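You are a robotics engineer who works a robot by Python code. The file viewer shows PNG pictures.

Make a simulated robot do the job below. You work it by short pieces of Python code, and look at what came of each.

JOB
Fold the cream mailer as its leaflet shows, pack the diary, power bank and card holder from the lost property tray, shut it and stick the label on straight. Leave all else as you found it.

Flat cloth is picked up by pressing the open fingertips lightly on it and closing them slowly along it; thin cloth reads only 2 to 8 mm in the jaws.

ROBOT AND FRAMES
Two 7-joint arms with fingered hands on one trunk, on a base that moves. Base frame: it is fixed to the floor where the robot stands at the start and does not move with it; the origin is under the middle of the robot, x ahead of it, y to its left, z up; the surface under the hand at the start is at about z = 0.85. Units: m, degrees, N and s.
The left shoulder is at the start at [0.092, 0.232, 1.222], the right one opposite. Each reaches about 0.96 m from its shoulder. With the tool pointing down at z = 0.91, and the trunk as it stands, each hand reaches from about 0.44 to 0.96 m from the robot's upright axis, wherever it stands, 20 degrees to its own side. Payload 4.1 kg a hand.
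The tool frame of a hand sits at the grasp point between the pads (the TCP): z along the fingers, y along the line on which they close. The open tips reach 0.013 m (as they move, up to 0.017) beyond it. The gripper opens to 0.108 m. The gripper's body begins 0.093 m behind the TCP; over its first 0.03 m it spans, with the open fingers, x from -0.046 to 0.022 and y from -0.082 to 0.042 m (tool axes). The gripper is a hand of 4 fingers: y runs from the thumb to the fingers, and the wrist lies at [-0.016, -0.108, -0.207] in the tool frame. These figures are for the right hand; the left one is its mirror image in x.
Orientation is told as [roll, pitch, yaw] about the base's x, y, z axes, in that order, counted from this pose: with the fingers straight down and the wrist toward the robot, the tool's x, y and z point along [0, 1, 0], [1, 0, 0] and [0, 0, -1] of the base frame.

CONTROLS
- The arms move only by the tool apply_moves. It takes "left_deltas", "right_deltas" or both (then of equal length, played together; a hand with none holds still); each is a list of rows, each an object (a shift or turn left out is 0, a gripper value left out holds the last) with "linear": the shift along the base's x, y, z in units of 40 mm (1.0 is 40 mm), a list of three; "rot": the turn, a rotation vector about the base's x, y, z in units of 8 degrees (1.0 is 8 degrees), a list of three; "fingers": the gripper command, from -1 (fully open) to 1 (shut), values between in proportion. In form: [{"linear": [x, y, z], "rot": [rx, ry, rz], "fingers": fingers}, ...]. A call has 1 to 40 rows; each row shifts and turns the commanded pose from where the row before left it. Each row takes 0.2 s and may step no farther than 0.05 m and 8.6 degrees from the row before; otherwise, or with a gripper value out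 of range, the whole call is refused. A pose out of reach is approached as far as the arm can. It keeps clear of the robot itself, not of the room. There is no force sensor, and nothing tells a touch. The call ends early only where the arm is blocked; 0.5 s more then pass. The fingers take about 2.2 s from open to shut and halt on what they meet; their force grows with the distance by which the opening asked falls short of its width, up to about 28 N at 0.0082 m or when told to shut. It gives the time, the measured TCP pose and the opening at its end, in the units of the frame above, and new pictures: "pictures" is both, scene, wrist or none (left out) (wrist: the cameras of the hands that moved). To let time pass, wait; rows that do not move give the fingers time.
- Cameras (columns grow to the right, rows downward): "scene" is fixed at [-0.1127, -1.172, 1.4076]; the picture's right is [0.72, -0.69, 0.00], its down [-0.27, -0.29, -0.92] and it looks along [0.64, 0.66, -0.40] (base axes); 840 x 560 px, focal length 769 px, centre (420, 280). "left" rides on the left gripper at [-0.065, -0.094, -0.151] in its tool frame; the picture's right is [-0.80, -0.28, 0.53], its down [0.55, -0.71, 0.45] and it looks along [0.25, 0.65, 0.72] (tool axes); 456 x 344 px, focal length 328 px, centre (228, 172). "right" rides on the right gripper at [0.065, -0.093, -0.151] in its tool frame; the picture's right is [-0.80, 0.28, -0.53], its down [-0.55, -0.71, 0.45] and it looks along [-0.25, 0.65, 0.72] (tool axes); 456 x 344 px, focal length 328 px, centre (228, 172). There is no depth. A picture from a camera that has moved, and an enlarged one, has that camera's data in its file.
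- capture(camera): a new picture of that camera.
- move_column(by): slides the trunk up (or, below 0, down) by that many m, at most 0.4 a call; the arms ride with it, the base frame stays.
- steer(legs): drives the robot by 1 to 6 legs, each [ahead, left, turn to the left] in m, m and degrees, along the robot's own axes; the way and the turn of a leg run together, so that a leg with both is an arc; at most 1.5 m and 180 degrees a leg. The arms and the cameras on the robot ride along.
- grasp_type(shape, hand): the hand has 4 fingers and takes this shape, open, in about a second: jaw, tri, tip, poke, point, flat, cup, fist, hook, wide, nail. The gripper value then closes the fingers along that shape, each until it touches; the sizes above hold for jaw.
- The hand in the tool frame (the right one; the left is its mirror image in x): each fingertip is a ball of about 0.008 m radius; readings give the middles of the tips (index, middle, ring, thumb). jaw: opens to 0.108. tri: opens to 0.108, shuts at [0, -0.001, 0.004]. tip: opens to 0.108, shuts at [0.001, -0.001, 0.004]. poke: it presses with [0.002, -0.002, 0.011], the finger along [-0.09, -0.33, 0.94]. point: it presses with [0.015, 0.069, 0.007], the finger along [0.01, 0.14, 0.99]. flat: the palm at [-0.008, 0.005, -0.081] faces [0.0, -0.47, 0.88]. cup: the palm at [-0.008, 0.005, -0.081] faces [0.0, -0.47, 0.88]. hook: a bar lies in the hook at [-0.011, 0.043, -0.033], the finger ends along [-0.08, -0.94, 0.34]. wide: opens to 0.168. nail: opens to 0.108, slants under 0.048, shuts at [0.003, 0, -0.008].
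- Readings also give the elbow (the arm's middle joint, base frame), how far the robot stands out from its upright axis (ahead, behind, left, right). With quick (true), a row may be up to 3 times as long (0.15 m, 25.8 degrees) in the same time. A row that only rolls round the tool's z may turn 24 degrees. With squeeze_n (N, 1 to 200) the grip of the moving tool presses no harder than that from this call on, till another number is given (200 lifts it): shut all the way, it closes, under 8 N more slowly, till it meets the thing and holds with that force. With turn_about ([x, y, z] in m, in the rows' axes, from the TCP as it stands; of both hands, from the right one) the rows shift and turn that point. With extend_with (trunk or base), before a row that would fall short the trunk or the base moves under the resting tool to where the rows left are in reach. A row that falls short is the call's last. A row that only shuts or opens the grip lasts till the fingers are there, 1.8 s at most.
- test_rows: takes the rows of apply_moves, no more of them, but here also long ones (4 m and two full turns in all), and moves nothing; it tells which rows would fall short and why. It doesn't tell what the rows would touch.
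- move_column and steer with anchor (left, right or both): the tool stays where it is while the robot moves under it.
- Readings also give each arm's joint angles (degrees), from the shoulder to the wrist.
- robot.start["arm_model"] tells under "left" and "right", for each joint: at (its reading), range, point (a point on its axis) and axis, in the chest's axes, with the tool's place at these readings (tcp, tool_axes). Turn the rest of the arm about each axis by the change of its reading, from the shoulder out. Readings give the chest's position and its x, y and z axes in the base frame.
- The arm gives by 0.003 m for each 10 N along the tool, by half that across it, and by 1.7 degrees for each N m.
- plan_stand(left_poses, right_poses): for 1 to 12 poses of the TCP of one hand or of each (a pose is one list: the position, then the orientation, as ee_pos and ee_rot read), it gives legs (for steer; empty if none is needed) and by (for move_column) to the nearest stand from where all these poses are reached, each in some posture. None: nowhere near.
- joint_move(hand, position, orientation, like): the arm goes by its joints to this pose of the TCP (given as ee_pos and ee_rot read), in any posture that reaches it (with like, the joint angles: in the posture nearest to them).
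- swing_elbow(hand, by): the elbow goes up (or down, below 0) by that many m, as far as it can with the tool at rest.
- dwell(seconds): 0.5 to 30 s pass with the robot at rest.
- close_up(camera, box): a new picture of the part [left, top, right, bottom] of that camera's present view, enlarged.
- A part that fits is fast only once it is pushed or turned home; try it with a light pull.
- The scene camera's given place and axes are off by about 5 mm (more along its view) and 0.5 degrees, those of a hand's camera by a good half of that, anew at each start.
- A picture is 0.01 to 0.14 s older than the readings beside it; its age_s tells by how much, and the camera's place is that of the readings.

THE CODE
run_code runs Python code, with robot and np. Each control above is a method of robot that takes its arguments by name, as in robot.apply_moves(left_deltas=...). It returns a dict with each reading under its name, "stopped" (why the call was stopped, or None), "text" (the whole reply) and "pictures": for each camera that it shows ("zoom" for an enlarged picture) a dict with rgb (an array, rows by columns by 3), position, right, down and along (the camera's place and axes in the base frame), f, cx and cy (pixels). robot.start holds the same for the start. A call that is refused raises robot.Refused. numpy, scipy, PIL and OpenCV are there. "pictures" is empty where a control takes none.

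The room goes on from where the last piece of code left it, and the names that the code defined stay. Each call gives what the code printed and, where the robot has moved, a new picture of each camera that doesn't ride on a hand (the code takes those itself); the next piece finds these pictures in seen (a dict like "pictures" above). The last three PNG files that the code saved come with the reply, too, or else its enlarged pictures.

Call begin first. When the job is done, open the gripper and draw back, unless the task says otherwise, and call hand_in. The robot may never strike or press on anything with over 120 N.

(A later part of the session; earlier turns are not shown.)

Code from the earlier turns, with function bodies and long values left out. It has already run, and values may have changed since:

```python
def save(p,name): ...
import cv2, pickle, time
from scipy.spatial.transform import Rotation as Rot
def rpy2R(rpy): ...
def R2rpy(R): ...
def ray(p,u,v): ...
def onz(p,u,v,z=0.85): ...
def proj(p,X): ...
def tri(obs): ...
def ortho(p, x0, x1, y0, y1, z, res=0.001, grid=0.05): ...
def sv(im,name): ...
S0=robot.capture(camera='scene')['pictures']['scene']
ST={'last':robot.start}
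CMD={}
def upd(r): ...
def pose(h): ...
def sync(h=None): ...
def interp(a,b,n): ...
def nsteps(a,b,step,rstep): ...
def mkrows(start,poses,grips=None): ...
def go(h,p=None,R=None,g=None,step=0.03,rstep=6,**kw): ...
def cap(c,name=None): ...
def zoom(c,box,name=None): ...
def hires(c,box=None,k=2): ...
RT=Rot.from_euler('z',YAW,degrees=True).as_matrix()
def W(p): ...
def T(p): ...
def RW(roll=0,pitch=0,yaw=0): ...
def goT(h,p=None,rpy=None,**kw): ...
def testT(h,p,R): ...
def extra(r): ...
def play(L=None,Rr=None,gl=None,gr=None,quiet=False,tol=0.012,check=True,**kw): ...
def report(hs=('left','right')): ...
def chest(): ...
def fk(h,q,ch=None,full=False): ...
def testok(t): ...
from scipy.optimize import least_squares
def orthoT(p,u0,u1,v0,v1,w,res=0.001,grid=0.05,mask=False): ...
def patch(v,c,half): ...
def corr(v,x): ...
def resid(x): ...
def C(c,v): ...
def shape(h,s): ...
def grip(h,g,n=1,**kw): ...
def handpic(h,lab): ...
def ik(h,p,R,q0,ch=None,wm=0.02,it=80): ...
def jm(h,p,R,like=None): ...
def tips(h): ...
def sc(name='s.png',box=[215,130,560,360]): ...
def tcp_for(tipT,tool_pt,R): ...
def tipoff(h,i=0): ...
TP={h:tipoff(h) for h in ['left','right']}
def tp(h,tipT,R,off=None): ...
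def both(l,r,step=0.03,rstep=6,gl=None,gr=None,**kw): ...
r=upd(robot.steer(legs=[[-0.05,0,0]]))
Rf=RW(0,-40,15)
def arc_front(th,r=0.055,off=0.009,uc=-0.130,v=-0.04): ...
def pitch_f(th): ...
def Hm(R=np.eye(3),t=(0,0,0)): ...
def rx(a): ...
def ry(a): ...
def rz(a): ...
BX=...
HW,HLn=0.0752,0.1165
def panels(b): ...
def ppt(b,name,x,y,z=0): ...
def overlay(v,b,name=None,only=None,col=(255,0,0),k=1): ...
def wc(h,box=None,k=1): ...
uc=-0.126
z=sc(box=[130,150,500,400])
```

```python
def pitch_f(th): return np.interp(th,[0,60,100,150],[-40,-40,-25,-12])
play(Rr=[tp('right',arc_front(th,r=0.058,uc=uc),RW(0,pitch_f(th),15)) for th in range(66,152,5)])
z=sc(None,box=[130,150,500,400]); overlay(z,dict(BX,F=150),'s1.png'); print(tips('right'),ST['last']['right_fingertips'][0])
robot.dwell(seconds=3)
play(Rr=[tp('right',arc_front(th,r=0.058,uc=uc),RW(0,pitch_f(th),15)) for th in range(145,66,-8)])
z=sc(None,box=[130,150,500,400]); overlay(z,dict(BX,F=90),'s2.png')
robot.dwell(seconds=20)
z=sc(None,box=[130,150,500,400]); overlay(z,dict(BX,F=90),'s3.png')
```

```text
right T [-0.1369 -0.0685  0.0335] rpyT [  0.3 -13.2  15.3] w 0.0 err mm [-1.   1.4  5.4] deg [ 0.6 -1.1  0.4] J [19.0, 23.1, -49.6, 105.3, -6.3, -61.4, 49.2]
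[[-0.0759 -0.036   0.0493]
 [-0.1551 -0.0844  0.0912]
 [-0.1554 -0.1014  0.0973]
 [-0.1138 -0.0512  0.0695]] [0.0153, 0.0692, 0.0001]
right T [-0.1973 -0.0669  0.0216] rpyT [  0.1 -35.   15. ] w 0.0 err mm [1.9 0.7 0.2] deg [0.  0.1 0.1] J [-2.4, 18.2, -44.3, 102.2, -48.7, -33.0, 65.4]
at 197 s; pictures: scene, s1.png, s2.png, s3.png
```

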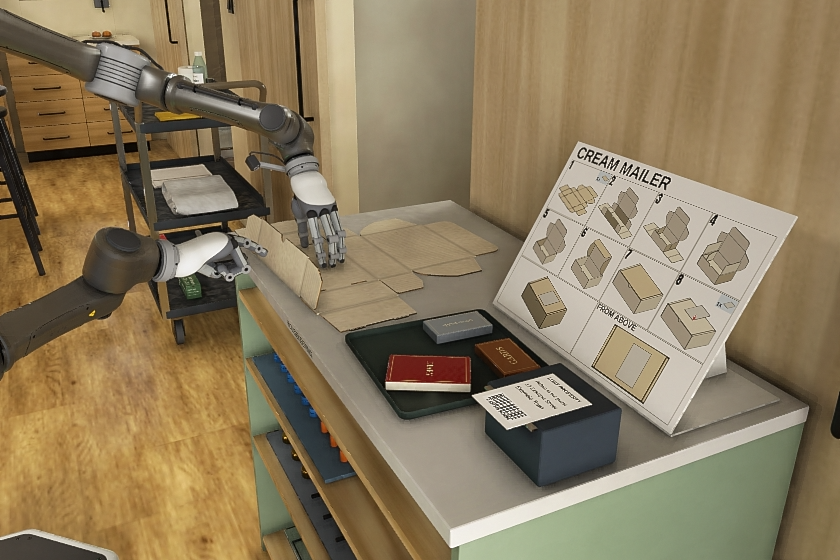

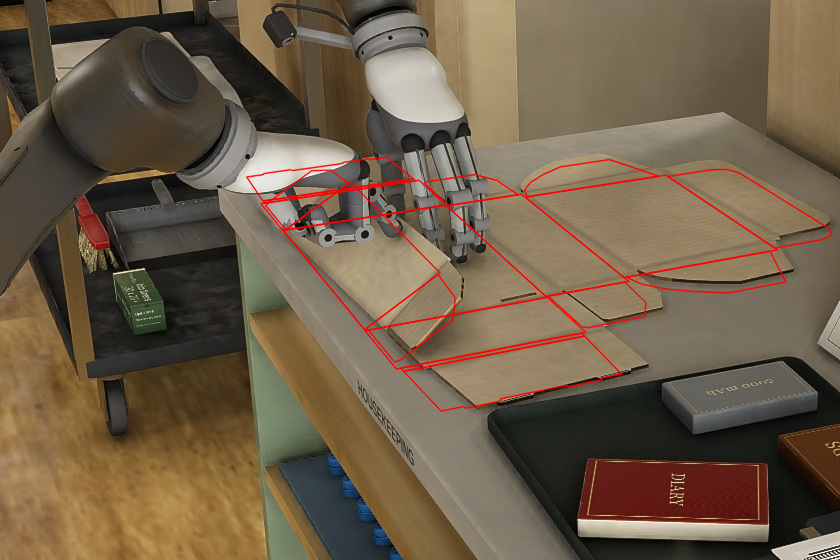

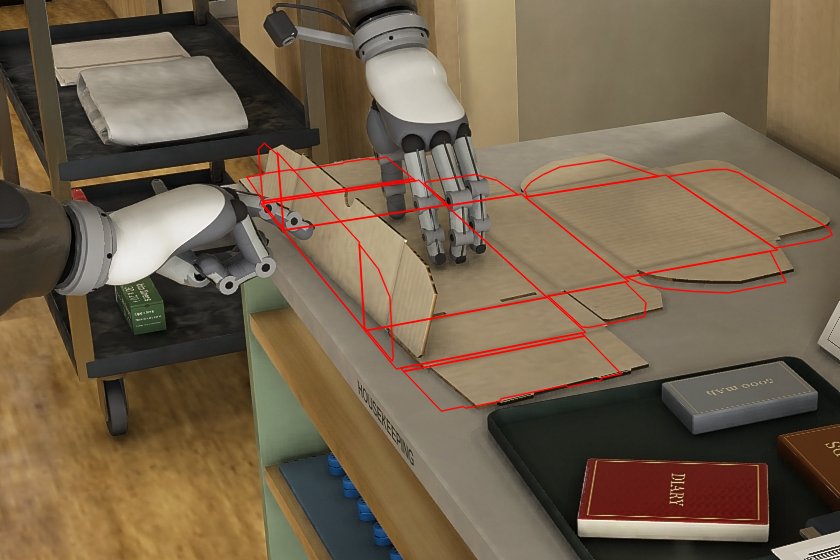

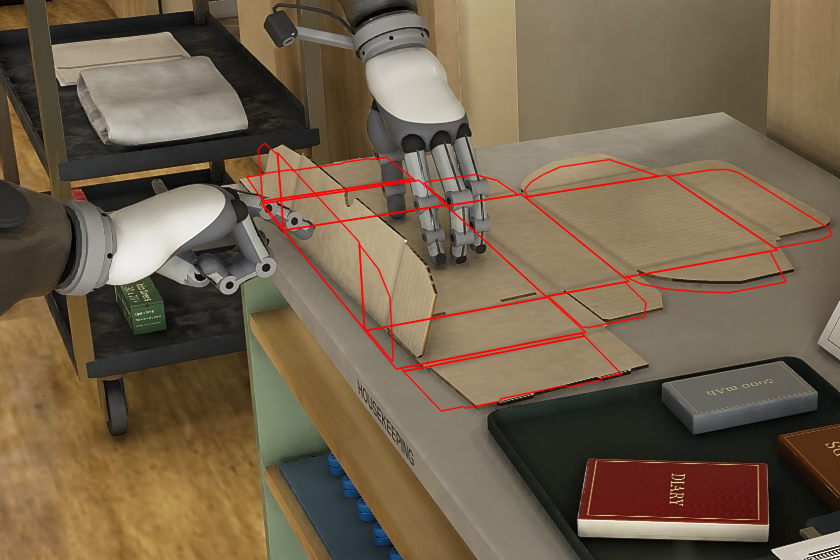

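```python
def fit(b,obs,free):
    def f(x):
        bb=dict(b,**dict(zip(free,x))); P=panels(bb)
        return np.concatenate([proj(v,W((P[n][0]@[xy[0],xy[1],0,1])[:3]))-uv for v,n,xy,uv in obs])
    s=least_squares(f,[b[k] for k in free],x_scale=[0.001 if k in 'uvw' else 1 for k in free])
    out=dict(b,**{k:float(x) for k,x in zip(free,s.x)}); print({k:round(out[k],4) for k in free},'res',np.round(np.abs(s.fun).max(),1)); return out
BX=fit(dict(BX,F=100),[(z,'base',(HW,-0.1145),(566,292)),(z,'lid',(0.1455,-0.106),(779,237)),(z,'dR',(0.064,0.116),(793,268)),(z,'iR',(0.071,0.069),(649,365)),(z,'iR',(0.071,-0.069),(479,404)),(z,'sR',(0.074,-0.0755),(426,364)),(z,'F',(0.072,0.1145),(404,238)),(z,'eFR',(0.069,-0.054),(436,293)),(z,'lid',(0,0.106),(519,193))],['u','v','yaw','F'])
overlay(z,BX,'s1.png')
v=wc('left'); overlay(v,BX,'l.png',k=2)
v=wc('right'); overlay(v,BX,'r.png',k=2)
```

```text
{'u': -0.0416, 'v': -0.0002, 'yaw': 4.0462, 'F': 103.9249} res 5.1
at 200 s; pictures: s1.png, l.png, r.png
```

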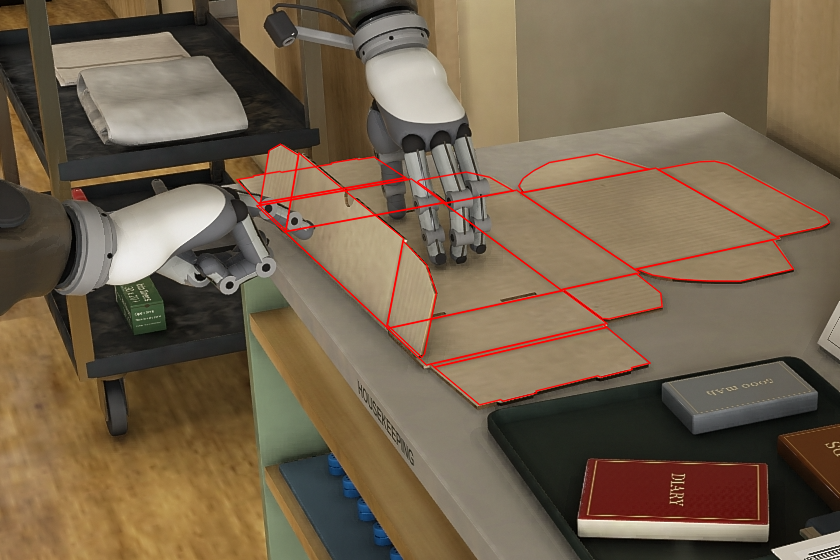

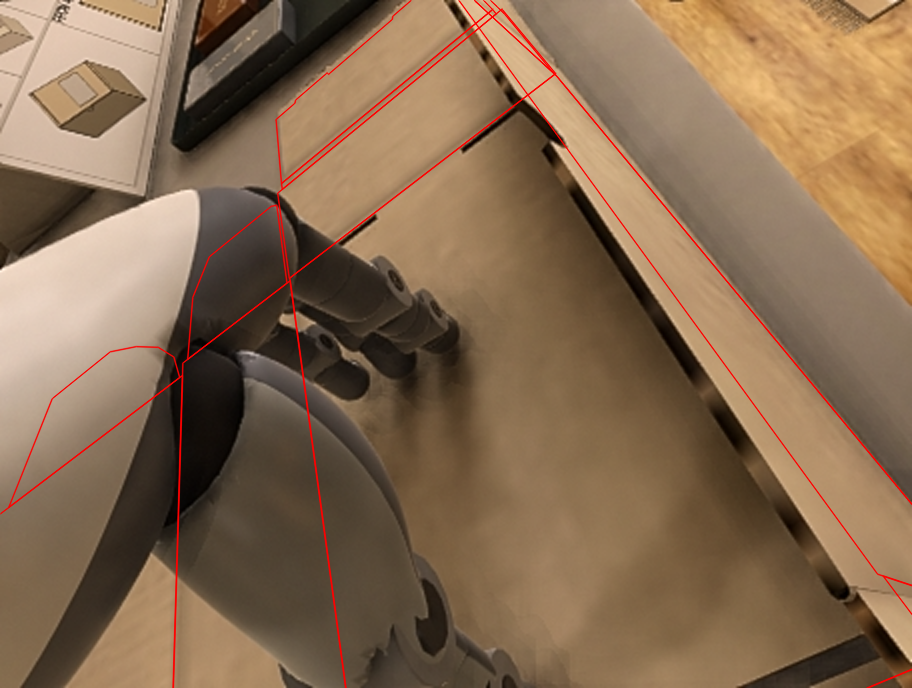

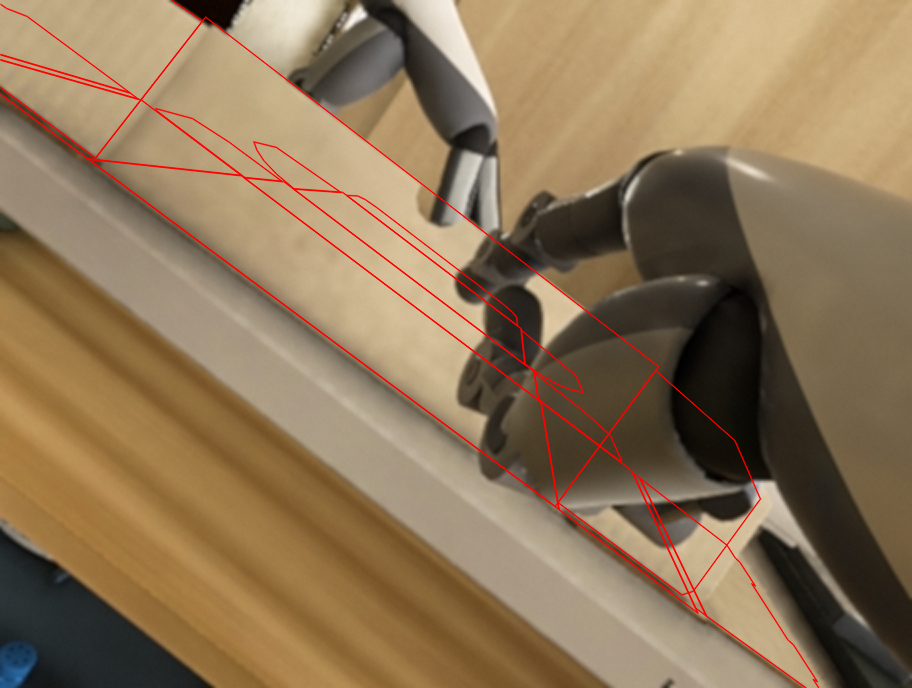

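```python
BX['F']=106.5
go('right',*tp('right',[-0.22,-0.06,0.12],RW(0,-25,15)),step=0.03)
SC=C('scene',S0)
ph=np.array([-0.22,-0.42,0.28])
xdir=W(ph)+np.array([0,0,0.06])-SC['position'];xdir/=np.linalg.norm(xdir)
zdir=np.array([0,0,-1.])-xdir*(-xdir[2]);zdir/=np.linalg.norm(zdir)
Rv=np.array([xdir,np.cross(zdir,xdir),zdir]).T; print(R2rpy(RT.T@Rv))
go('right',W(ph),Rv,step=0.04,rstep=8)
def sideview(h,lab,x=0.0,res=0.0005,yr=(-0.13,0.13),zr=(-0.21,0.02)):
    p,R=pose(h); c=proj(SC,p+R@[0,0,-0.09])
    z=C('scene',zoom('scene',[c[0]-165,c[1]-110,c[0]+165,c[1]+110]))
    Y,Z_=np.meshgrid(np.arange(*yr,res),np.arange(*zr,res))
    uv=proj(z,np.stack([np.full_like(Y,x),Y,Z_],-1)@R.T+p).astype(np.float32)
    im=np.ascontiguousarray(cv2.remap(z['rgb'].astype(np.uint8),uv[...,0]-.5,uv[...,1]-.5,cv2.INTER_LINEAR))
    for y in np.arange(-0.12,0.121,0.02):
        cv2.putText(im,f'{y*100:.0f}',(int((y-yr[0])/res)-8,12),0,0.4,(255,0,0),1)
        for zz in np.arange(-0.2,0.021,0.02):
            cv2.drawMarker(im,(int(round((y-yr[0])/res)),int(round((zz-zr[0])/res))),(0,0,255),cv2.MARKER_CROSS,4,1)
    for zz in np.arange(-0.2,0.021,0.02): cv2.putText(im,f'{zz*100:.0f}',(0,int((zz-zr[0])/res)+4),0,0.4,(255,0,0),1)
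    cv2.putText(im,lab,(330,40),0,0.7,(255,0,0),2); return im
ims=[];SHT={}
for s,gs in [('point',[-1]),('poke',[-1]),('flat',[-1]),('hook',[-1]),('fist',[-1]),('wide',[-1]),('jaw',[-1,0.5]),('tip',[-1,0.8]),('nail',[0.2]),('cup',[-1])]:
    shape('right',s); upd(robot.dwell(seconds=1.5))
    for g in gs:
        if g!=-1: grip('right',g,3)
        ims.append(sideview('right',f'{s} {g}')); SHT[(s,g)]=ST['last']['right_fingertips']; print(s,g,ST['last']['right_fingertips'])
for i in range(3): sv(np.vstack([np.hstack(ims[4*i:4*i+2]),np.hstack(ims[4*i+2:4*i+4])]),f'h{i}.png')
```

```text
right T [-0.2708 -0.0878  0.0982] rpyT [  0.1 -25.   15. ] w 0.0 err mm [1.7 1.1 1.8] deg [0.1 0.  0. ] J [-1.1, 27.4, -52.8, 128.9, -29.6, -61.3, 51.1]
[-13.2021   0.     -15.9001]
right T [-0.2188 -0.4181  0.2802] rpyT [-12.8   0.  -15.9] w 0.0 err mm [1.2 1.9 0.2] deg [ 0.4 -0.1  0. ] J [19.2, 50.9, -8.9, 137.2, 27.8, -115.4, 45.4]
point -1 [[0.0137, 0.0678, 0.0004], [-0.0102, -0.0081, -0.0612], [-0.0265, -0.0113, -0.0683], [0.0108, 0.0343, -0.0289]]
poke -1 [[0.0024, -0.0006, 0.003], [-0.0084, -0.0035, -0.0507], [-0.0272, -0.0082, -0.0597], [0.0063, -0.0029, -0.0435]]
flat -1 [[0.0124, 0.104, -0.0266], [-0.011, 0.1148, -0.0213], [-0.0347, 0.1053, -0.0257], [0.0141, 0.0533, -0.0297]]
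hook -1 [[0.0105, 0.0523, -0.0126], [-0.0117, 0.0397, -0.0112], [-0.0313, 0.0344, -0.0173], [0.0116, 0.0444, -0.0213]]
fist -1 [[0.0088, 0.0149, -0.0179], [-0.0109, -0.0089, -0.0613], [-0.0264, -0.0104, -0.069], [0.0084, 0.0211, -0.0308]]
wide -1 [[0.0085, 0.0914, -0.0187], [-0.0093, 0.0914, -0.0195], [-0.0283, 0.0916, -0.022], [-0.0101, -0.0896, -0.0156]]
jaw -1 [[0.0088, 0.0618, 0.0038], [-0.0097, 0.0612, 0.0044], [-0.0275, 0.0631, -0.0004], [-0.0064, -0.0615, 0.0019]]
jaw 0.5 [[0.008, 0.0207, 0.0044], [-0.0101, 0.0215, 0.004], [-0.0276, 0.0222, 0.0003], [-0.0007, -0.0221, 0.0037]]
tip -1 [[0.0003, 0.0595, 0.0048], [-0.0091, -0.0039, -0.0504], [-0.0269, -0.0066, -0.0595], [-0.0066, -0.061, 0.0018]]
tip 0.8 [[0.0015, 0.0142, 0.0056], [-0.0091, -0.0039, -0.0504], [-0.0269, -0.0066, -0.0595], [-0.0001, -0.0142, 0.0025]]
nail 0.2 [[0.0007, 0.0288, -0.008], [-0.0091, -0.0039, -0.0504], [-0.0269, -0.0066, -0.0595], [-0.0003, -0.0298, -0.0092]]
cup -1 [[0.0212, 0.1074, -0.0312], [-0.0096, 0.1188, -0.0264], [-0.0414, 0.1089, -0.031], [0.0104, 0.0365, -0.0156]]
at 240 s; pictures: scene, h0.png, h1.png, h2.png
```

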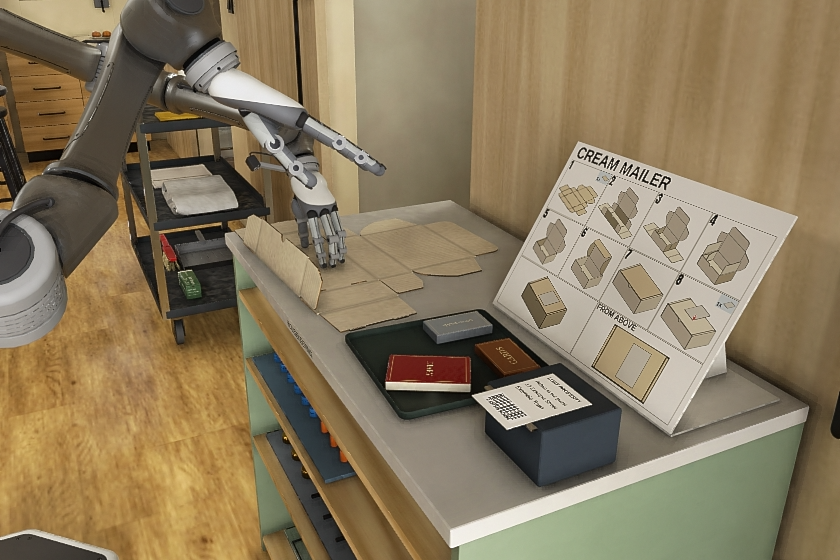

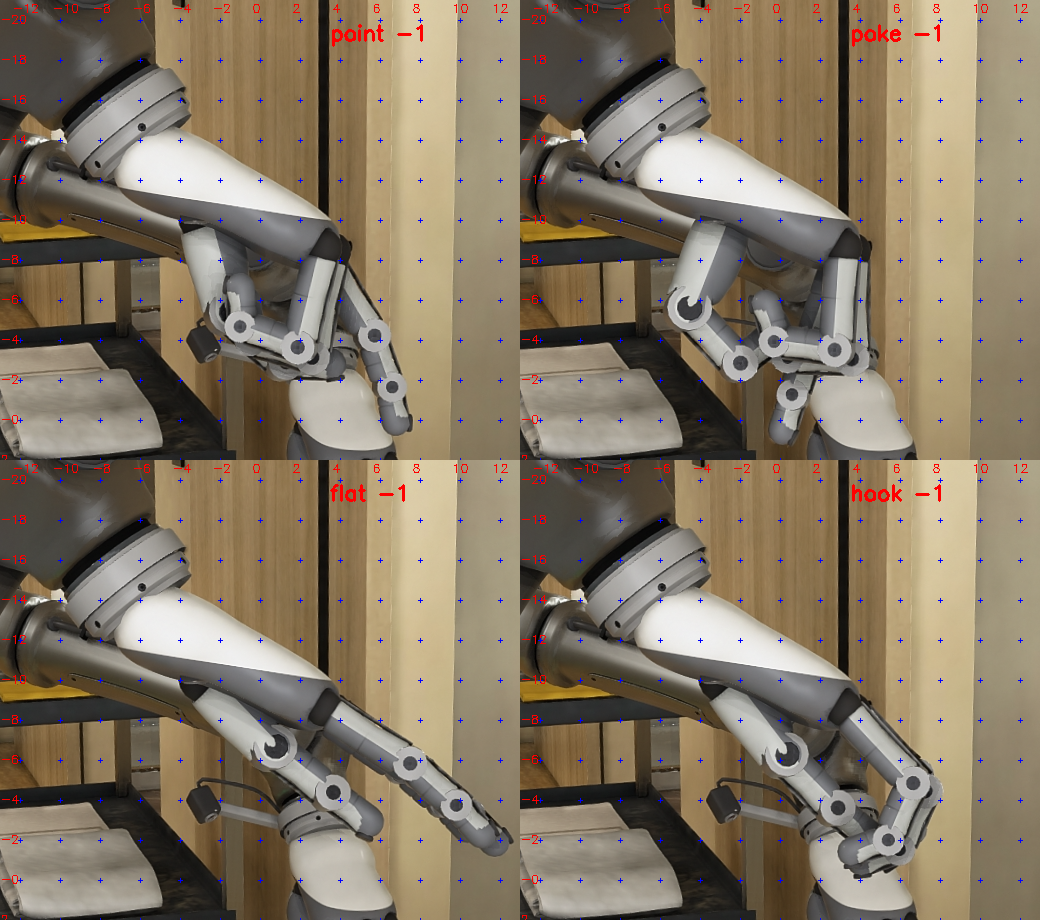

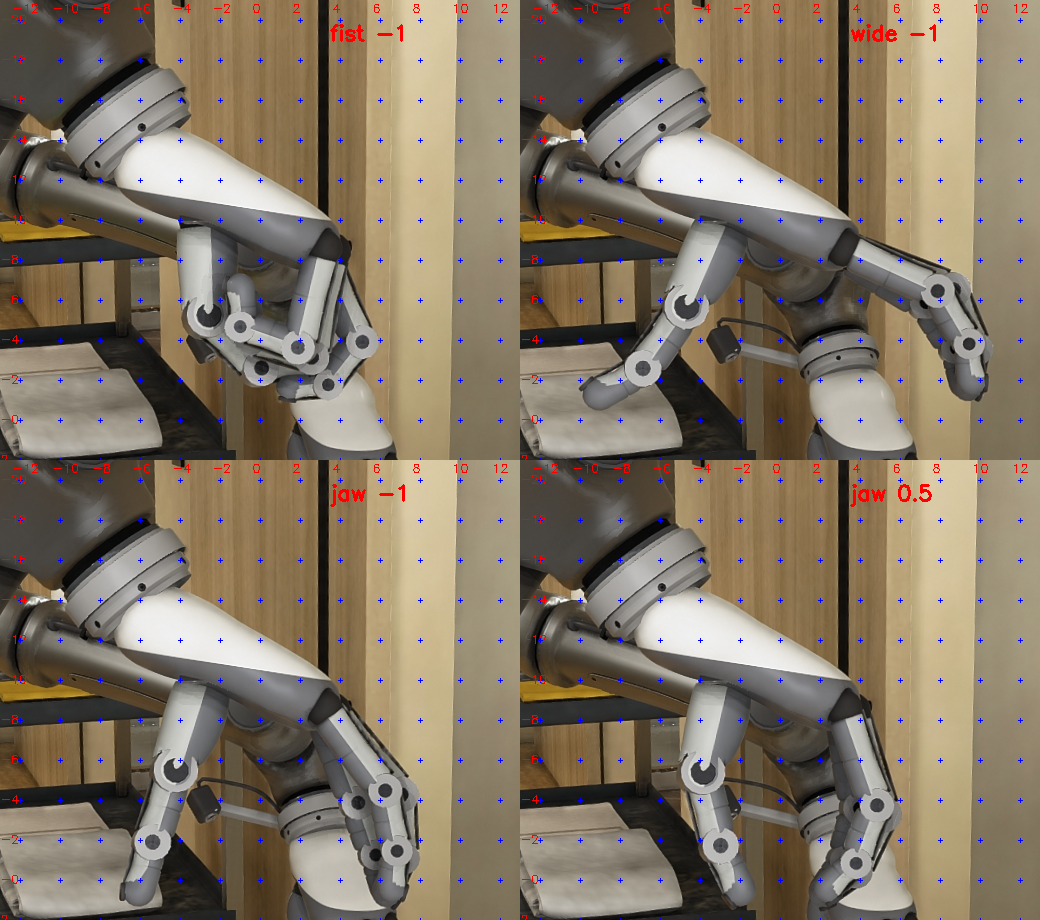

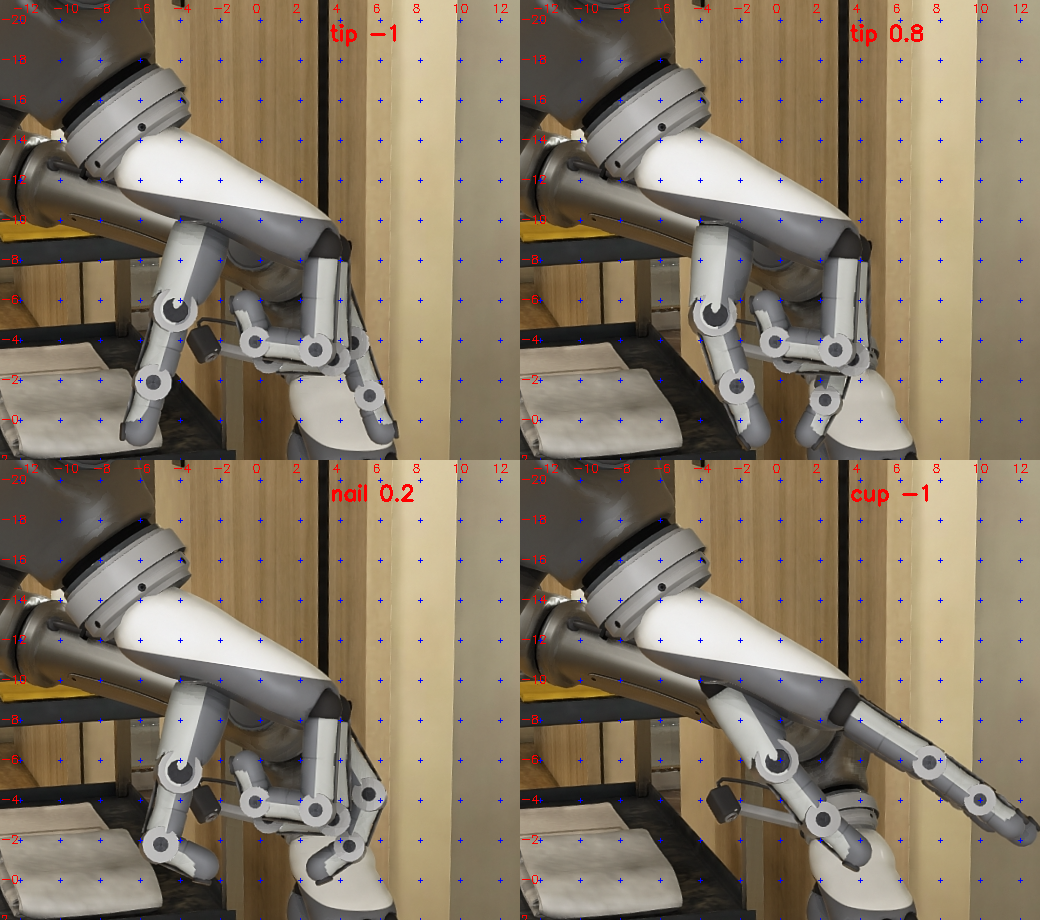

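```python
MCP=[(0.012,0.031,-0.081),(-0.011,0.034,-0.083),(-0.034,0.030,-0.086),(0.0,-0.028,-0.097)]
mc=[(0.034,-0.031),(0.003,-0.033),(-0.0035,-0.051)];rc=[(0.027,-0.035),(-0.003,-0.039),(-0.008,-0.06)]
mp=[(0.025,-0.031),(-0.005,-0.040),(-0.008,-0.061)];rp=[(0.019,-0.036),(-0.010,-0.047),(-0.011,-0.068)]
SK={
('point',-1):([[(0.057,-0.043),(0.066,-0.017),(0.068,0.001)],mp,rp,[(-0.018,-0.055),(0.012,-0.030),(0.034,-0.029)]],[0.014,-0.010,-0.0265,0.011]),
('poke',-1):([[(0.022,-0.036),(0.006,-0.013),(0,0.003)],mc,rc,[(-0.045,-0.056),(-0.02,-0.029),(-0.003,-0.044)]],[0.002,-0.009,-0.027,0.006]),
('flat',-1):([[(0.07,-0.055),(0.092,-0.038),(0.104,-0.026)],[(0.078,-0.054),(0.101,-0.034),(0.115,-0.021)],[(0.073,-0.057),(0.095,-0.037),(0.105,-0.026)],[(0.008,-0.065),(0.036,-0.044),(0.053,-0.03)]],[0.012,-0.011,-0.035,0.014]),
('jaw',-1):([[(0.049,-0.039),(0.058,-0.013),(0.062,0.004)],[(0.069,-0.042),(0.07,-0.012),(0.0615,0.004)],[(0.062,-0.045),(0.068,-0.015),(0.062,0)],[(-0.043,-0.054),(-0.054,-0.019),(-0.061,0.002)]],[0.009,-0.010,-0.028,-0.007]),
('jaw',0.5):([[(0.04,-0.036),(0.03,-0.011),(0.021,0.004)],[(0.055,-0.036),(0.038,-0.008),(0.0215,0.004)],[(0.048,-0.038),(0.038,-0.009),(0.022,0)],[(-0.041,-0.054),(-0.03,-0.018),(-0.022,0.0037)]],[0.008,-0.010,-0.028,-0.001]),
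('jaw',1):([[(0.033,-0.035),(0.019,-0.010),(0.009,0.004)],[(0.046,-0.034),(0.026,-0.008),(0.009,0.004)],[(0.040,-0.036),(0.026,-0.009),(0.009,0)],[(-0.036,-0.053),(-0.02,-0.018),(-0.009,0.003)]],[0.009,-0.010,-0.028,0.001]),
('tip',-1):([[(0.046,-0.039),(0.055,-0.012),(0.06,0.005)],mc,rc,[(-0.043,-0.054),(-0.054,-0.019),(-0.061,0.002)]],[0.0,-0.009,-0.027,-0.007]),
('tip',0.8):([[(0.036,-0.036),(0.022,-0.01),(0.014,0.0056)],mc,rc,[(-0.032,-0.053),(-0.022,-0.017),(-0.014,0.0025)]],[0.0015,-0.009,-0.027,0]),
('tip',1):([[(0.032,-0.036),(0.017,-0.01),(0.008,0.005)],mc,rc,[(-0.030,-0.053),(-0.018,-0.017),(-0.009,0.0025)]],[0.0015,-0.009,-0.027,0]),
('nail',-1):([[(0.054,-0.043),(0.044,-0.017),(0.029,-0.008)],mc,rc,[(-0.042,-0.054),(-0.05,-0.018),(-0.03,-0.009)]],[0.001,-0.009,-0.027,0]),
('hook',-1):([[(0.066,-0.05),(0.064,-0.024),(0.052,-0.0126)],[(0.072,-0.046),(0.058,-0.017),(0.04,-0.011)],[(0.066,-0.049),(0.054,-0.02),(0.034,-0.017)],[(0.004,-0.063),(0.029,-0.036),(0.044,-0.021)]],[0.0105,-0.012,-0.031,0.012]),
('wide',-1):([[(0.072,-0.058),(0.087,-0.036),(0.091,-0.019)],[(0.084,-0.066),(0.097,-0.038),(0.091,-0.0195)],[(0.078,-0.064),(0.094,-0.038),(0.0916,-0.022)],[(-0.046,-0.056),(-0.069,-0.026),(-0.09,-0.0156)]],[0.0085,-0.009,-0.028,-0.010]),
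('fist',-1):([[(0.051,-0.039),(0.034,-0.018),(0.015,-0.018)],mp,rp,[(-0.028,-0.052),(0.001,-0.026),(0.021,-0.031)]],[0.009,-0.011,-0.026,0.008]),
}
FN=['idx','mid','rng','thb']
def skel(s,g=-1):
    gs=sorted(k[1] for k in SK if k[0]==s)
    J=np.array([SK[(s,x)][0] for x in gs]);X=np.array([SK[(s,x)][1] for x in gs])
    if len(gs)==1: return J[0],X[0]
    from scipy.interpolate import interp1d
    return interp1d(gs,J,axis=0)(g),interp1d(gs,X,axis=0)(g)
_sph={}
def spheres(h,s,g=-1):
    key=(h,s,round(g,2))
    if key in _sph: return _sph[key]
    J,X=skel(s,g);out=[];nm=[]
    for f in range(4):
        b=np.array(MCP[f]);ch=[b]+[np.array([b[0]+(X[f]-b[0])*t,*J[f][i]]) for i,t in enumerate([0.55,0.85,1])]
        rad=[0.011,0.0095,0.009,0.008] if f<3 else [0.016,0.0125,0.010,0.008]
        for i in range(3):
            n=4 if i==0 else 3
            for t in np.arange(n)/n: out.append([*(ch[i]+(ch[i+1]-ch[i])*t),rad[i]+(rad[i+1]-rad[i])*t]);nm.append(FN[f]+str(i))
        out.append([*ch[3],0.008]);nm.append(FN[f]+'T')
    for x in (0.005,-0.012,-0.03):
        for y,z,r in [(0.012,-0.097,0.017),(-0.012,-0.108,0.02),(-0.04,-0.122,0.022)]: out.append([x,y,z,r]);nm.append('palm')
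    out+=[[-0.016,-0.066,-0.15,0.036],[-0.016,-0.108,-0.207,0.062],[0.068,-0.098,-0.157,0.02],[0.035,-0.085,-0.155,0.01]];nm+=['ring','wrist','cam','cam']
    A=np.array(out)
    if h=='left': A[:,0]*=-1
    _sph[key]=(A,nm);return A,nm
def hand_T(h,s,ps,g=-1):
    A,nm=spheres(h,s,g); return T(A[:,:3]@ps[1].T+ps[0]),A[:,3],nm
def polydist(P,poly):
    poly=np.array(poly);a=poly;b=np.roll(poly,-1,0);d=b-a
    t=np.clip(((P[:,None,:]-a)*d).sum(-1)/(d*d).sum(-1),0,1)
    dist=np.linalg.norm(P[:,None,:]-(a+t[...,None]*d),axis=-1).min(1)
    y=P[:,None,1];x=P[:,None,0]
    with np.errstate(divide='ignore',invalid='ignore'):
        ins=(((a[:,1]>y)!=(b[:,1]>y))&(x<a[:,0]+(y-a[:,1])*d[:,0]/d[:,1])).sum(1)%2==1
    return np.where(ins,0,dist)
OBST={'table':([-0.150,-0.74,-0.9],[0.386,0.253,0.0012]),'tray':([-0.105,-0.545,0],[0.15,-0.285,0.025]),'wall':([0.39,-1,0],[0.6,0.2,1.5]),'disp':([-0.03,-0.72,0],[0.10,-0.59,0.085]),'leaf':([0.175,-0.715,0],[0.39,-0.275,0.12]),'leaf2':([0.23,-0.715,0],[0.39,-0.275,0.30])}
def clear(h,s,ps,b,g=-1,thr=0.008,skip=()):
    Pt,r,nm=hand_T(h,s,ps,g);res={}
    keep=np.array([n not in skip for n in nm])
    for n,(M,poly) in panels(b).items():
        L=(Pt-M[:3,3])@M[:3,:3]; d=np.hypot(polydist(L[:,:2],poly),L[:,2])-r-0.001; d[~keep]=9
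        i=d.argmin()
        if d[i]<thr: res[n]=(nm[i],round(d[i]*1000,1),'in' if L[i,2]>0 else 'out')
    for n,(lo,hi) in OBST.items():
        d=np.linalg.norm(np.maximum(0,np.maximum(np.array(lo)-Pt,Pt-np.array(hi))),axis=1)-r; d[~keep]=9; i=d.argmin()
        if d[i]<thr: res[n]=(nm[i],round(d[i]*1000,1))
    return {k:tuple(float(x) if isinstance(x,np.floating) else x for x in v) for k,v in res.items()}
def hh(sl,pl,sr,pr,gl=-1,gr=-1):
    A,ra,na=hand_T('left',sl,pl,gl);B,rb,nb=hand_T('right',sr,pr,gr)
    d=np.linalg.norm(A[:,None]-B[None],axis=-1)-ra[:,None]-rb[None];i,j=np.unravel_index(d.argmin(),d.shape)
    return na[i],nb[j],round(float(d[i,j])*1000)
def q_now(h): return np.array(ST['last'][h+'_joint angles'])
shape('right','jaw')
print(T(ST['last']['right_elbow']))
q,e1,e2=ik('right',W([-0.2,-0.3,0.28]),RW(0,0,10),[60,70,-60,130,55,-65,60]);print(q,e1,e2)
jm('right',[-0.2,-0.3,0.28],RW(0,0,10),q)
print(T(ST['last']['right_elbow']))
print(clear('left','jaw',pose('left'),BX))
```

```text
[-0.5239 -0.5277  0.2725]
[ 47.9699  86.2271 -56.4454 140.2518  48.9737 -62.4765  67.0125] 2.38513612811026e-05 0.002405098266119787
[]
right T [-0.1998 -0.3002  0.2793] rpyT [-0.1  0.2  9.8] w 0.1038 err mm [ 0.2 -0.2 -0.7] deg [-0.1  0.2 -0.2] J [46.3, 85.9, -54.1, 141.1, 49.0, -64.0, 67.1]
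[-0.5175 -0.6006  0.5034]
{'base': ('thbT', -0.3, 'in'), 'table': ('thbT', 2.0)}
at 243 s; pictures: scene
```

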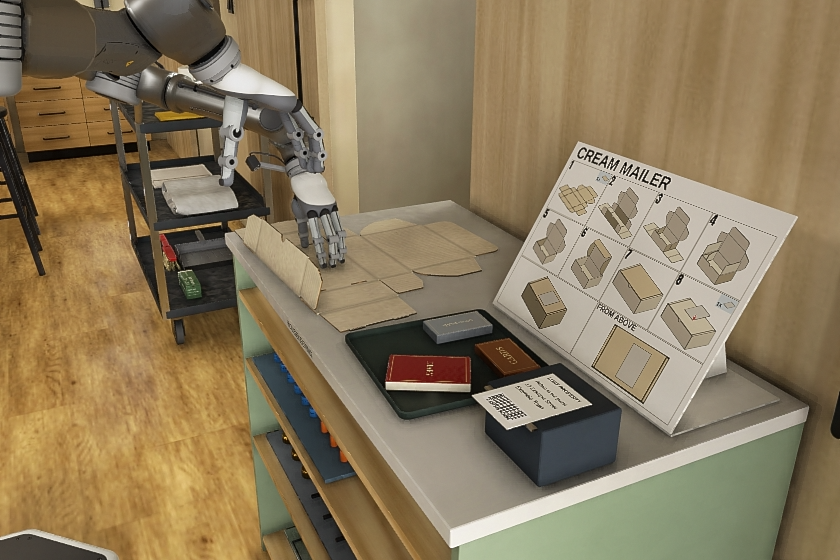

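```python
goT('left',[-0.03,0.04,0.03],step=0.01,quiet=True);goT('left',[0.012,0.06,0.03],[0,0,-85],quiet=True);goT('left',[0.012,0.06,0.0105],step=0.005)
def pinchF(b,pitch=-5,x=0.052,y=0.025):
    R=RW(0,pitch,b['yaw']); return tp('right',ppt(b,'F',x,y),R,[0,0,0.003])
pp=pinchF(BX)
print(clear('right','jaw',pp,BX,g=0.4),clear('right','jaw',pp,BX,g=1),hh('jaw',CMD['left'],'jaw',pp,gr=0.4))
go('right',pp[0]+[0,0,0.06],pp[1],g=0.4,step=0.04)
go('right',*pp,step=0.015)
z=sc('s1.png',box=[130,150,500,400])
v=wc('right'); overlay(v,BX,'r.png',k=2,only=['F','base'])
```

```text
left T [0.0145 0.0606 0.0139] rpyT [ -0.   -0.9 -85.2] w 0.1068 err mm [2.5 0.6 3.4] deg [-0.9 -0.1 -0.2] J [63.3, 17.9, -58.6, 38.6, 101.1, -59.3, -69.6]
{} {'F': ('rngT', -1.7, 'in')} ('idx0', 'mid1', 60)
right T [-0.1002 -0.0276  0.1154] rpyT [-0.4 -4.8  4.2] w 0.0331 err mm [0.2 1.8 0.1] deg [-0.4  0.2  0.1] J [52.1, 31.6, -73.2, 107.7, 16.1, -81.4, 83.0]
right T [-0.0993 -0.0291  0.055 ] rpyT [ 0.1 -5.1  4.3] w 0.0333 err mm [ 1.   0.3 -0.3] deg [ 0.1 -0.1  0.3] J [48.0, 29.7, -76.0, 100.8, 10.6, -74.6, 84.3]
at 251 s; pictures: scene, s1.png, r.png
```

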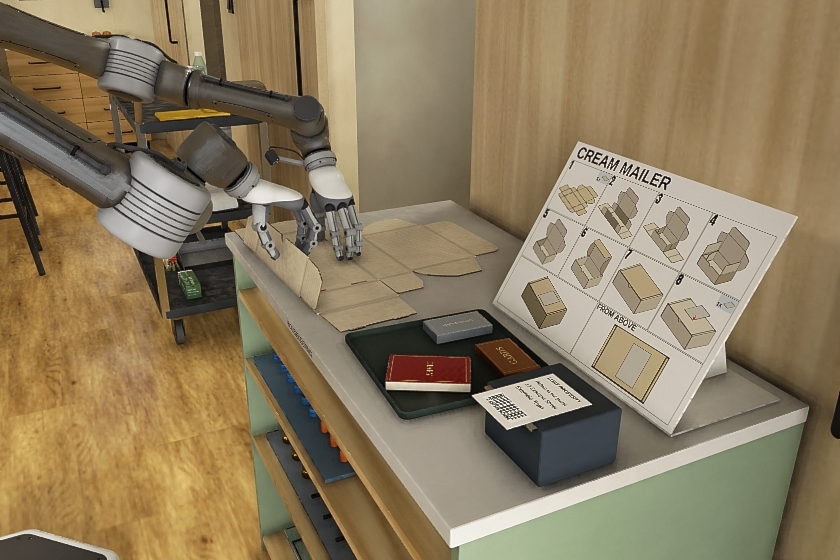

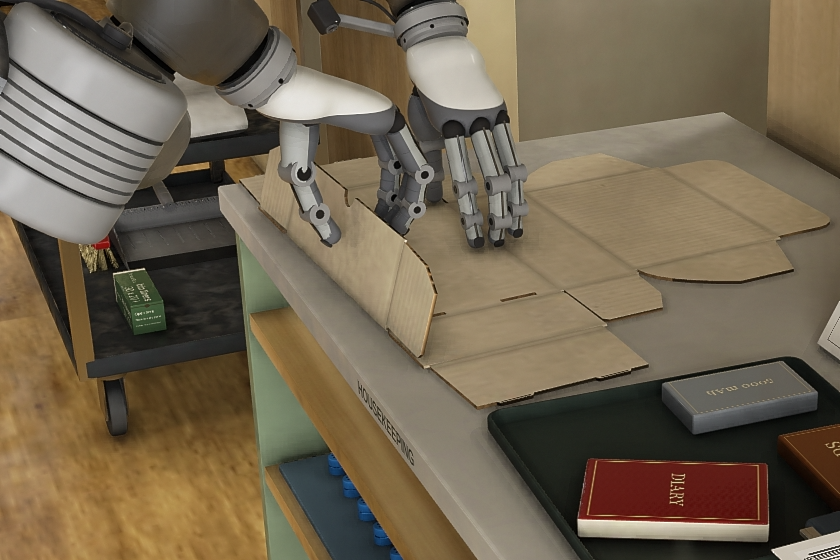

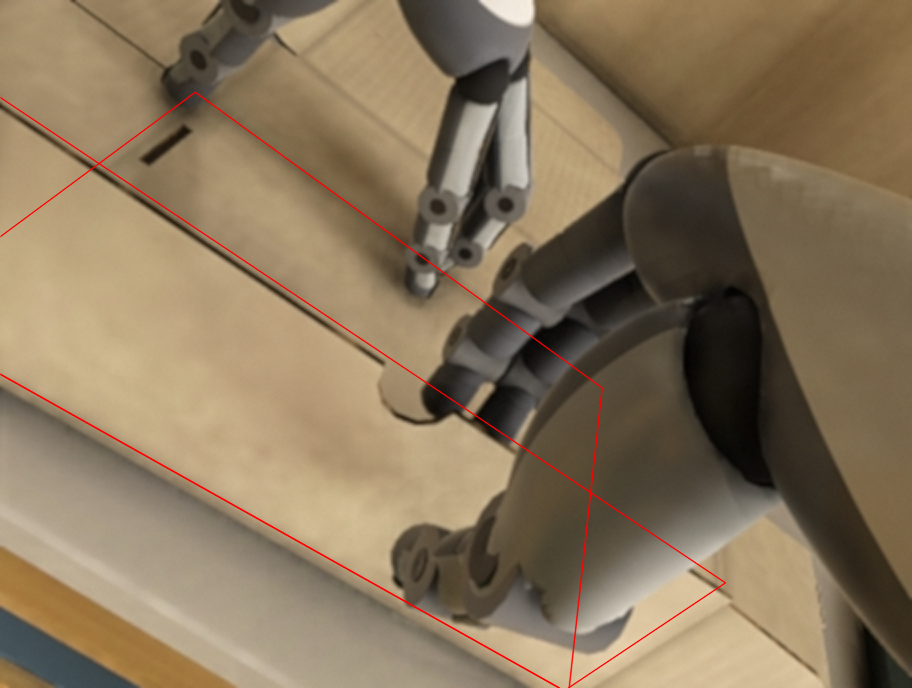

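```python
grip('right',1,2,squeeze_n=12); print(ST['last']['right_width'],ST['last']['right_fingertips'])
def pF(a): return pinchF(dict(BX,F=a),pitch=np.interp(a,[55,106],[-22,-5]))
play(Rr=[pF(a) for a in np.arange(102,57,-4)])
z=sc(None,box=[130,150,500,400]); overlay(z,dict(BX,F=58),'s1.png',only=['F','base','eFR','iR','lid'])
print(ST['last']['right_width'],ST['last']['right_fingertips'])
play(Rr=[pF(a) for a in np.arange(62,91,4)])
grip('right',0.4,2)
z=sc(None,box=[130,150,500,400]); overlay(z,dict(BX,F=90),'s2.png',only=['F','base','eFR','iR','lid'])
```

```text
0.0002 [[0.0085, 0.0056, 0.0036], [-0.0102, 0.0062, 0.0028], [-0.0283, 0.005, 0.0008], [0.0012, -0.0102, 0.0027]]
right T [-0.1415 -0.0321  0.0497] rpyT [ -0.  -21.    4.4] w 0.0 err mm [1.9 0.4 0.3] deg [-0.   0.   0.4] J [39.9, 31.0, -82.1, 105.1, -16.6, -76.2, 94.6]
0.0 [[0.0083, 0.0047, 0.004], [-0.01, 0.0063, 0.0039], [-0.0268, 0.0039, 0.0004], [0.0013, -0.0087, 0.0033]]
right T [-0.1146 -0.0308  0.0574] rpyT [  0.1 -10.4   4.4] w 0.0 err mm [ 0.8 -0.3 -0.1] deg [ 0.1 -0.1  0.4] J [45.6, 30.9, -78.3, 104.0, 1.8, -75.3, 88.2]
at 260 s; pictures: scene, s1.png, s2.png
```

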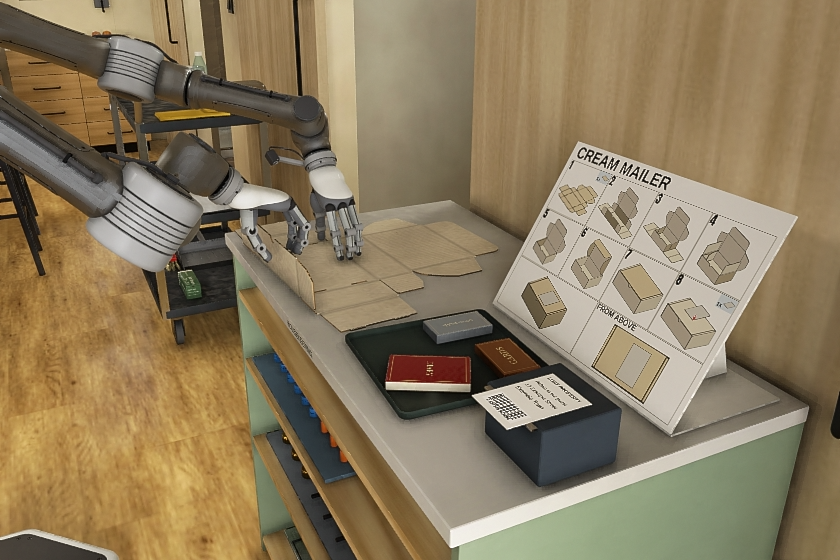

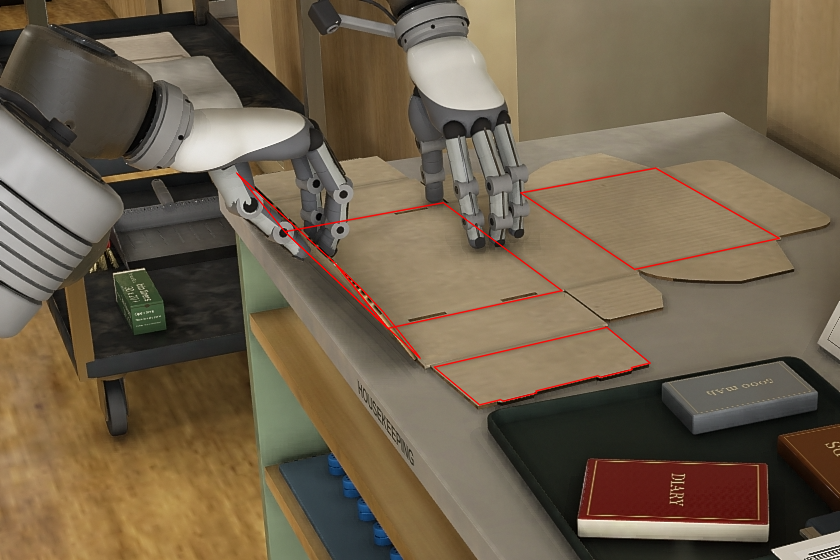

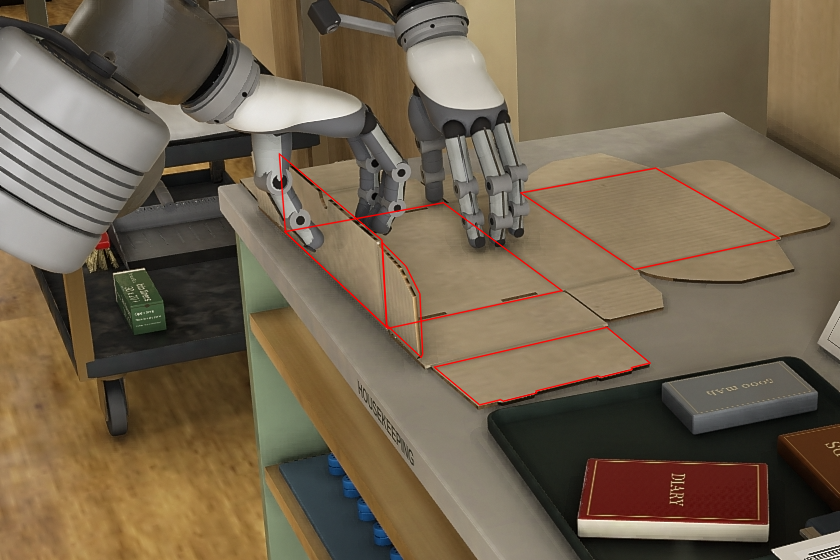

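```python
BX['F']=88
go('right',*pF(88),quiet=True)
grip('right',1,2,squeeze_n=15)
go('left',CMD['left'][0]+[0,0,0.04],step=0.02,quiet=True)
goT('left',[0.0,0.25,0.2],[0,0,-70],step=0.04)
B2=dict(BX,u=-0.06,v=0.105,yaw=0)
go('right',*pinchF(B2,pitch=np.interp(88,[55,106],[-22,-5])),step=0.008)
z=sc(None,box=[130,130,500,380]); overlay(z,B2,'s1.png')
v=wc('left'); overlay(v,B2,'l.png',k=2)
```

```text
left T [-0.0008  0.2498  0.2004] rpyT [  0.1  -0.1 -70.1] w 0.1052 err mm [-0.8 -0.2  0.4] deg [-0.1 -0.1 -0.1] J [63.3, 54.9, -57.5, 79.7, 103.5, -60.8, -40.9]
right T [-0.135   0.0796  0.0569] rpyT [ -0.2 -11.2  -0.1] w 0.0028 err mm [ 2.6 -0.4 -0.5] deg [-0.2 -0.2 -0.1] J [47.7, 14.1, -79.6, 94.6, -0.4, -86.2, 92.3]
at 272 s; pictures: scene, s1.png, l.png
```

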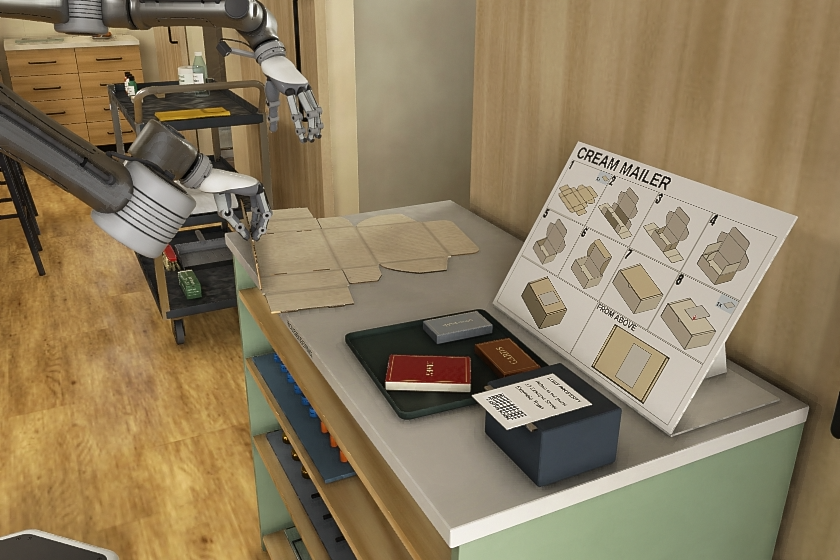

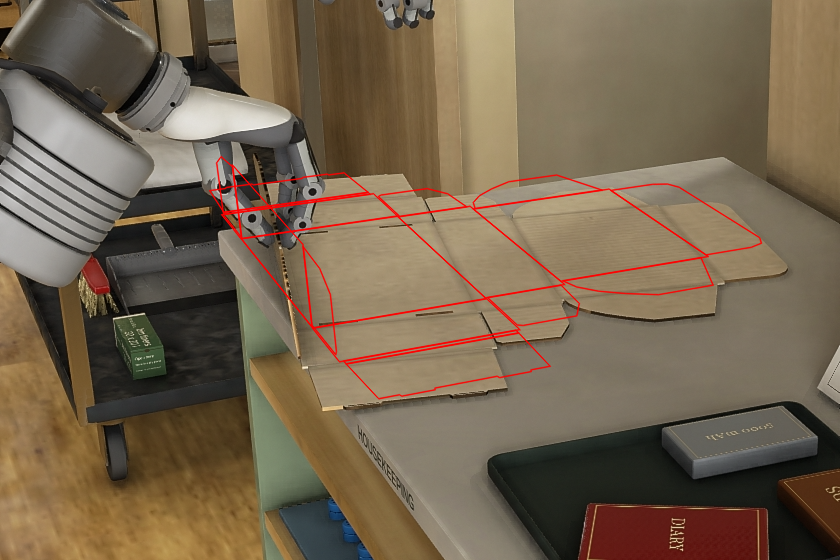

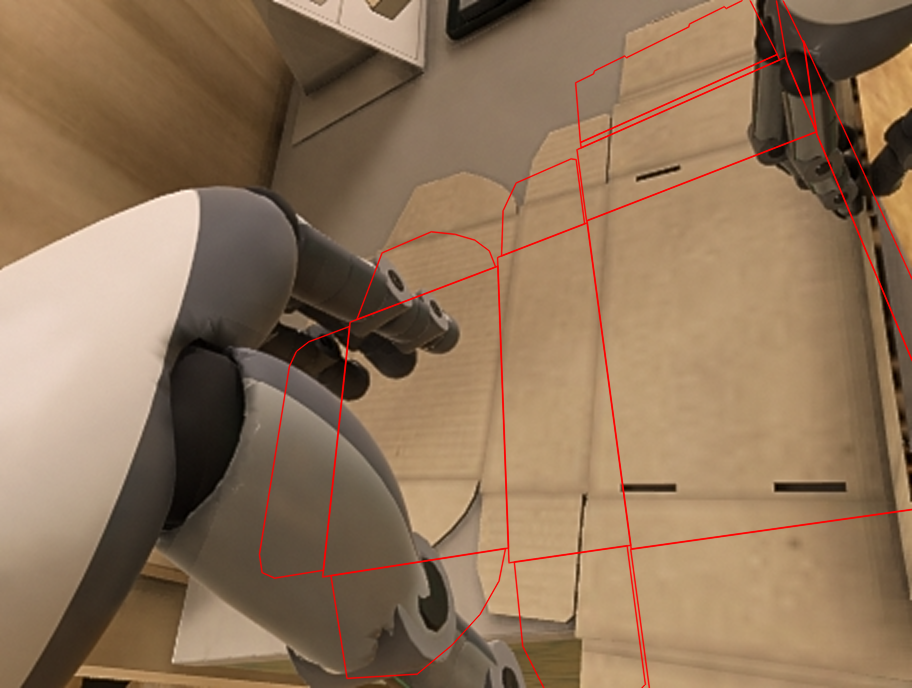

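```python
BX=fit(dict(B2,yaw=-10),[(z,'base',(HW,-0.1145),(482,313)),(z,'dR',(0.064,0.116),(717,314)),(z,'iR',(0.071,0.069),(507,389)),(z,'iR',(0.071,-0.069),(323,408)),(z,'lid',(0,0.106),(513,219)),(z,'base',(HW,0.1145),(433,221))],['u','v','yaw'])
print(ST['last']['right_fingertips'])
p0,R_=CMD['right']
go('right',p0,rz(20)@R_,rstep=2)
print(ST['last']['right_fingertips'])
z=sc(None,box=[130,130,500,380]); overlay(z,B2,'s1.png')
```

```text
{'u': -0.0537, 'v': 0.0899, 'yaw': -10.5699} res 2.8
[[0.008, 0.0061, 0.0041], [-0.0099, 0.0039, 0.0033], [-0.0282, 0.0012, -0.0015], [0.0008, -0.0094, 0.0016]]
right T [-0.1373  0.0788  0.0576] rpyT [ -0.2 -10.9  19.8] w 0.0024 err mm [ 0.3 -1.2  0.2] deg [-0.2  0.  -0.2] J [50.1, 22.0, -82.5, 99.3, 3.0, -68.7, 81.9]
[[0.008, 0.0061, 0.0041], [-0.0097, 0.0029, 0.0032], [-0.0281, -0.0005, -0.0006], [0.0012, -0.0099, 0.0021]]
at 274 s; pictures: scene, s1.png
```

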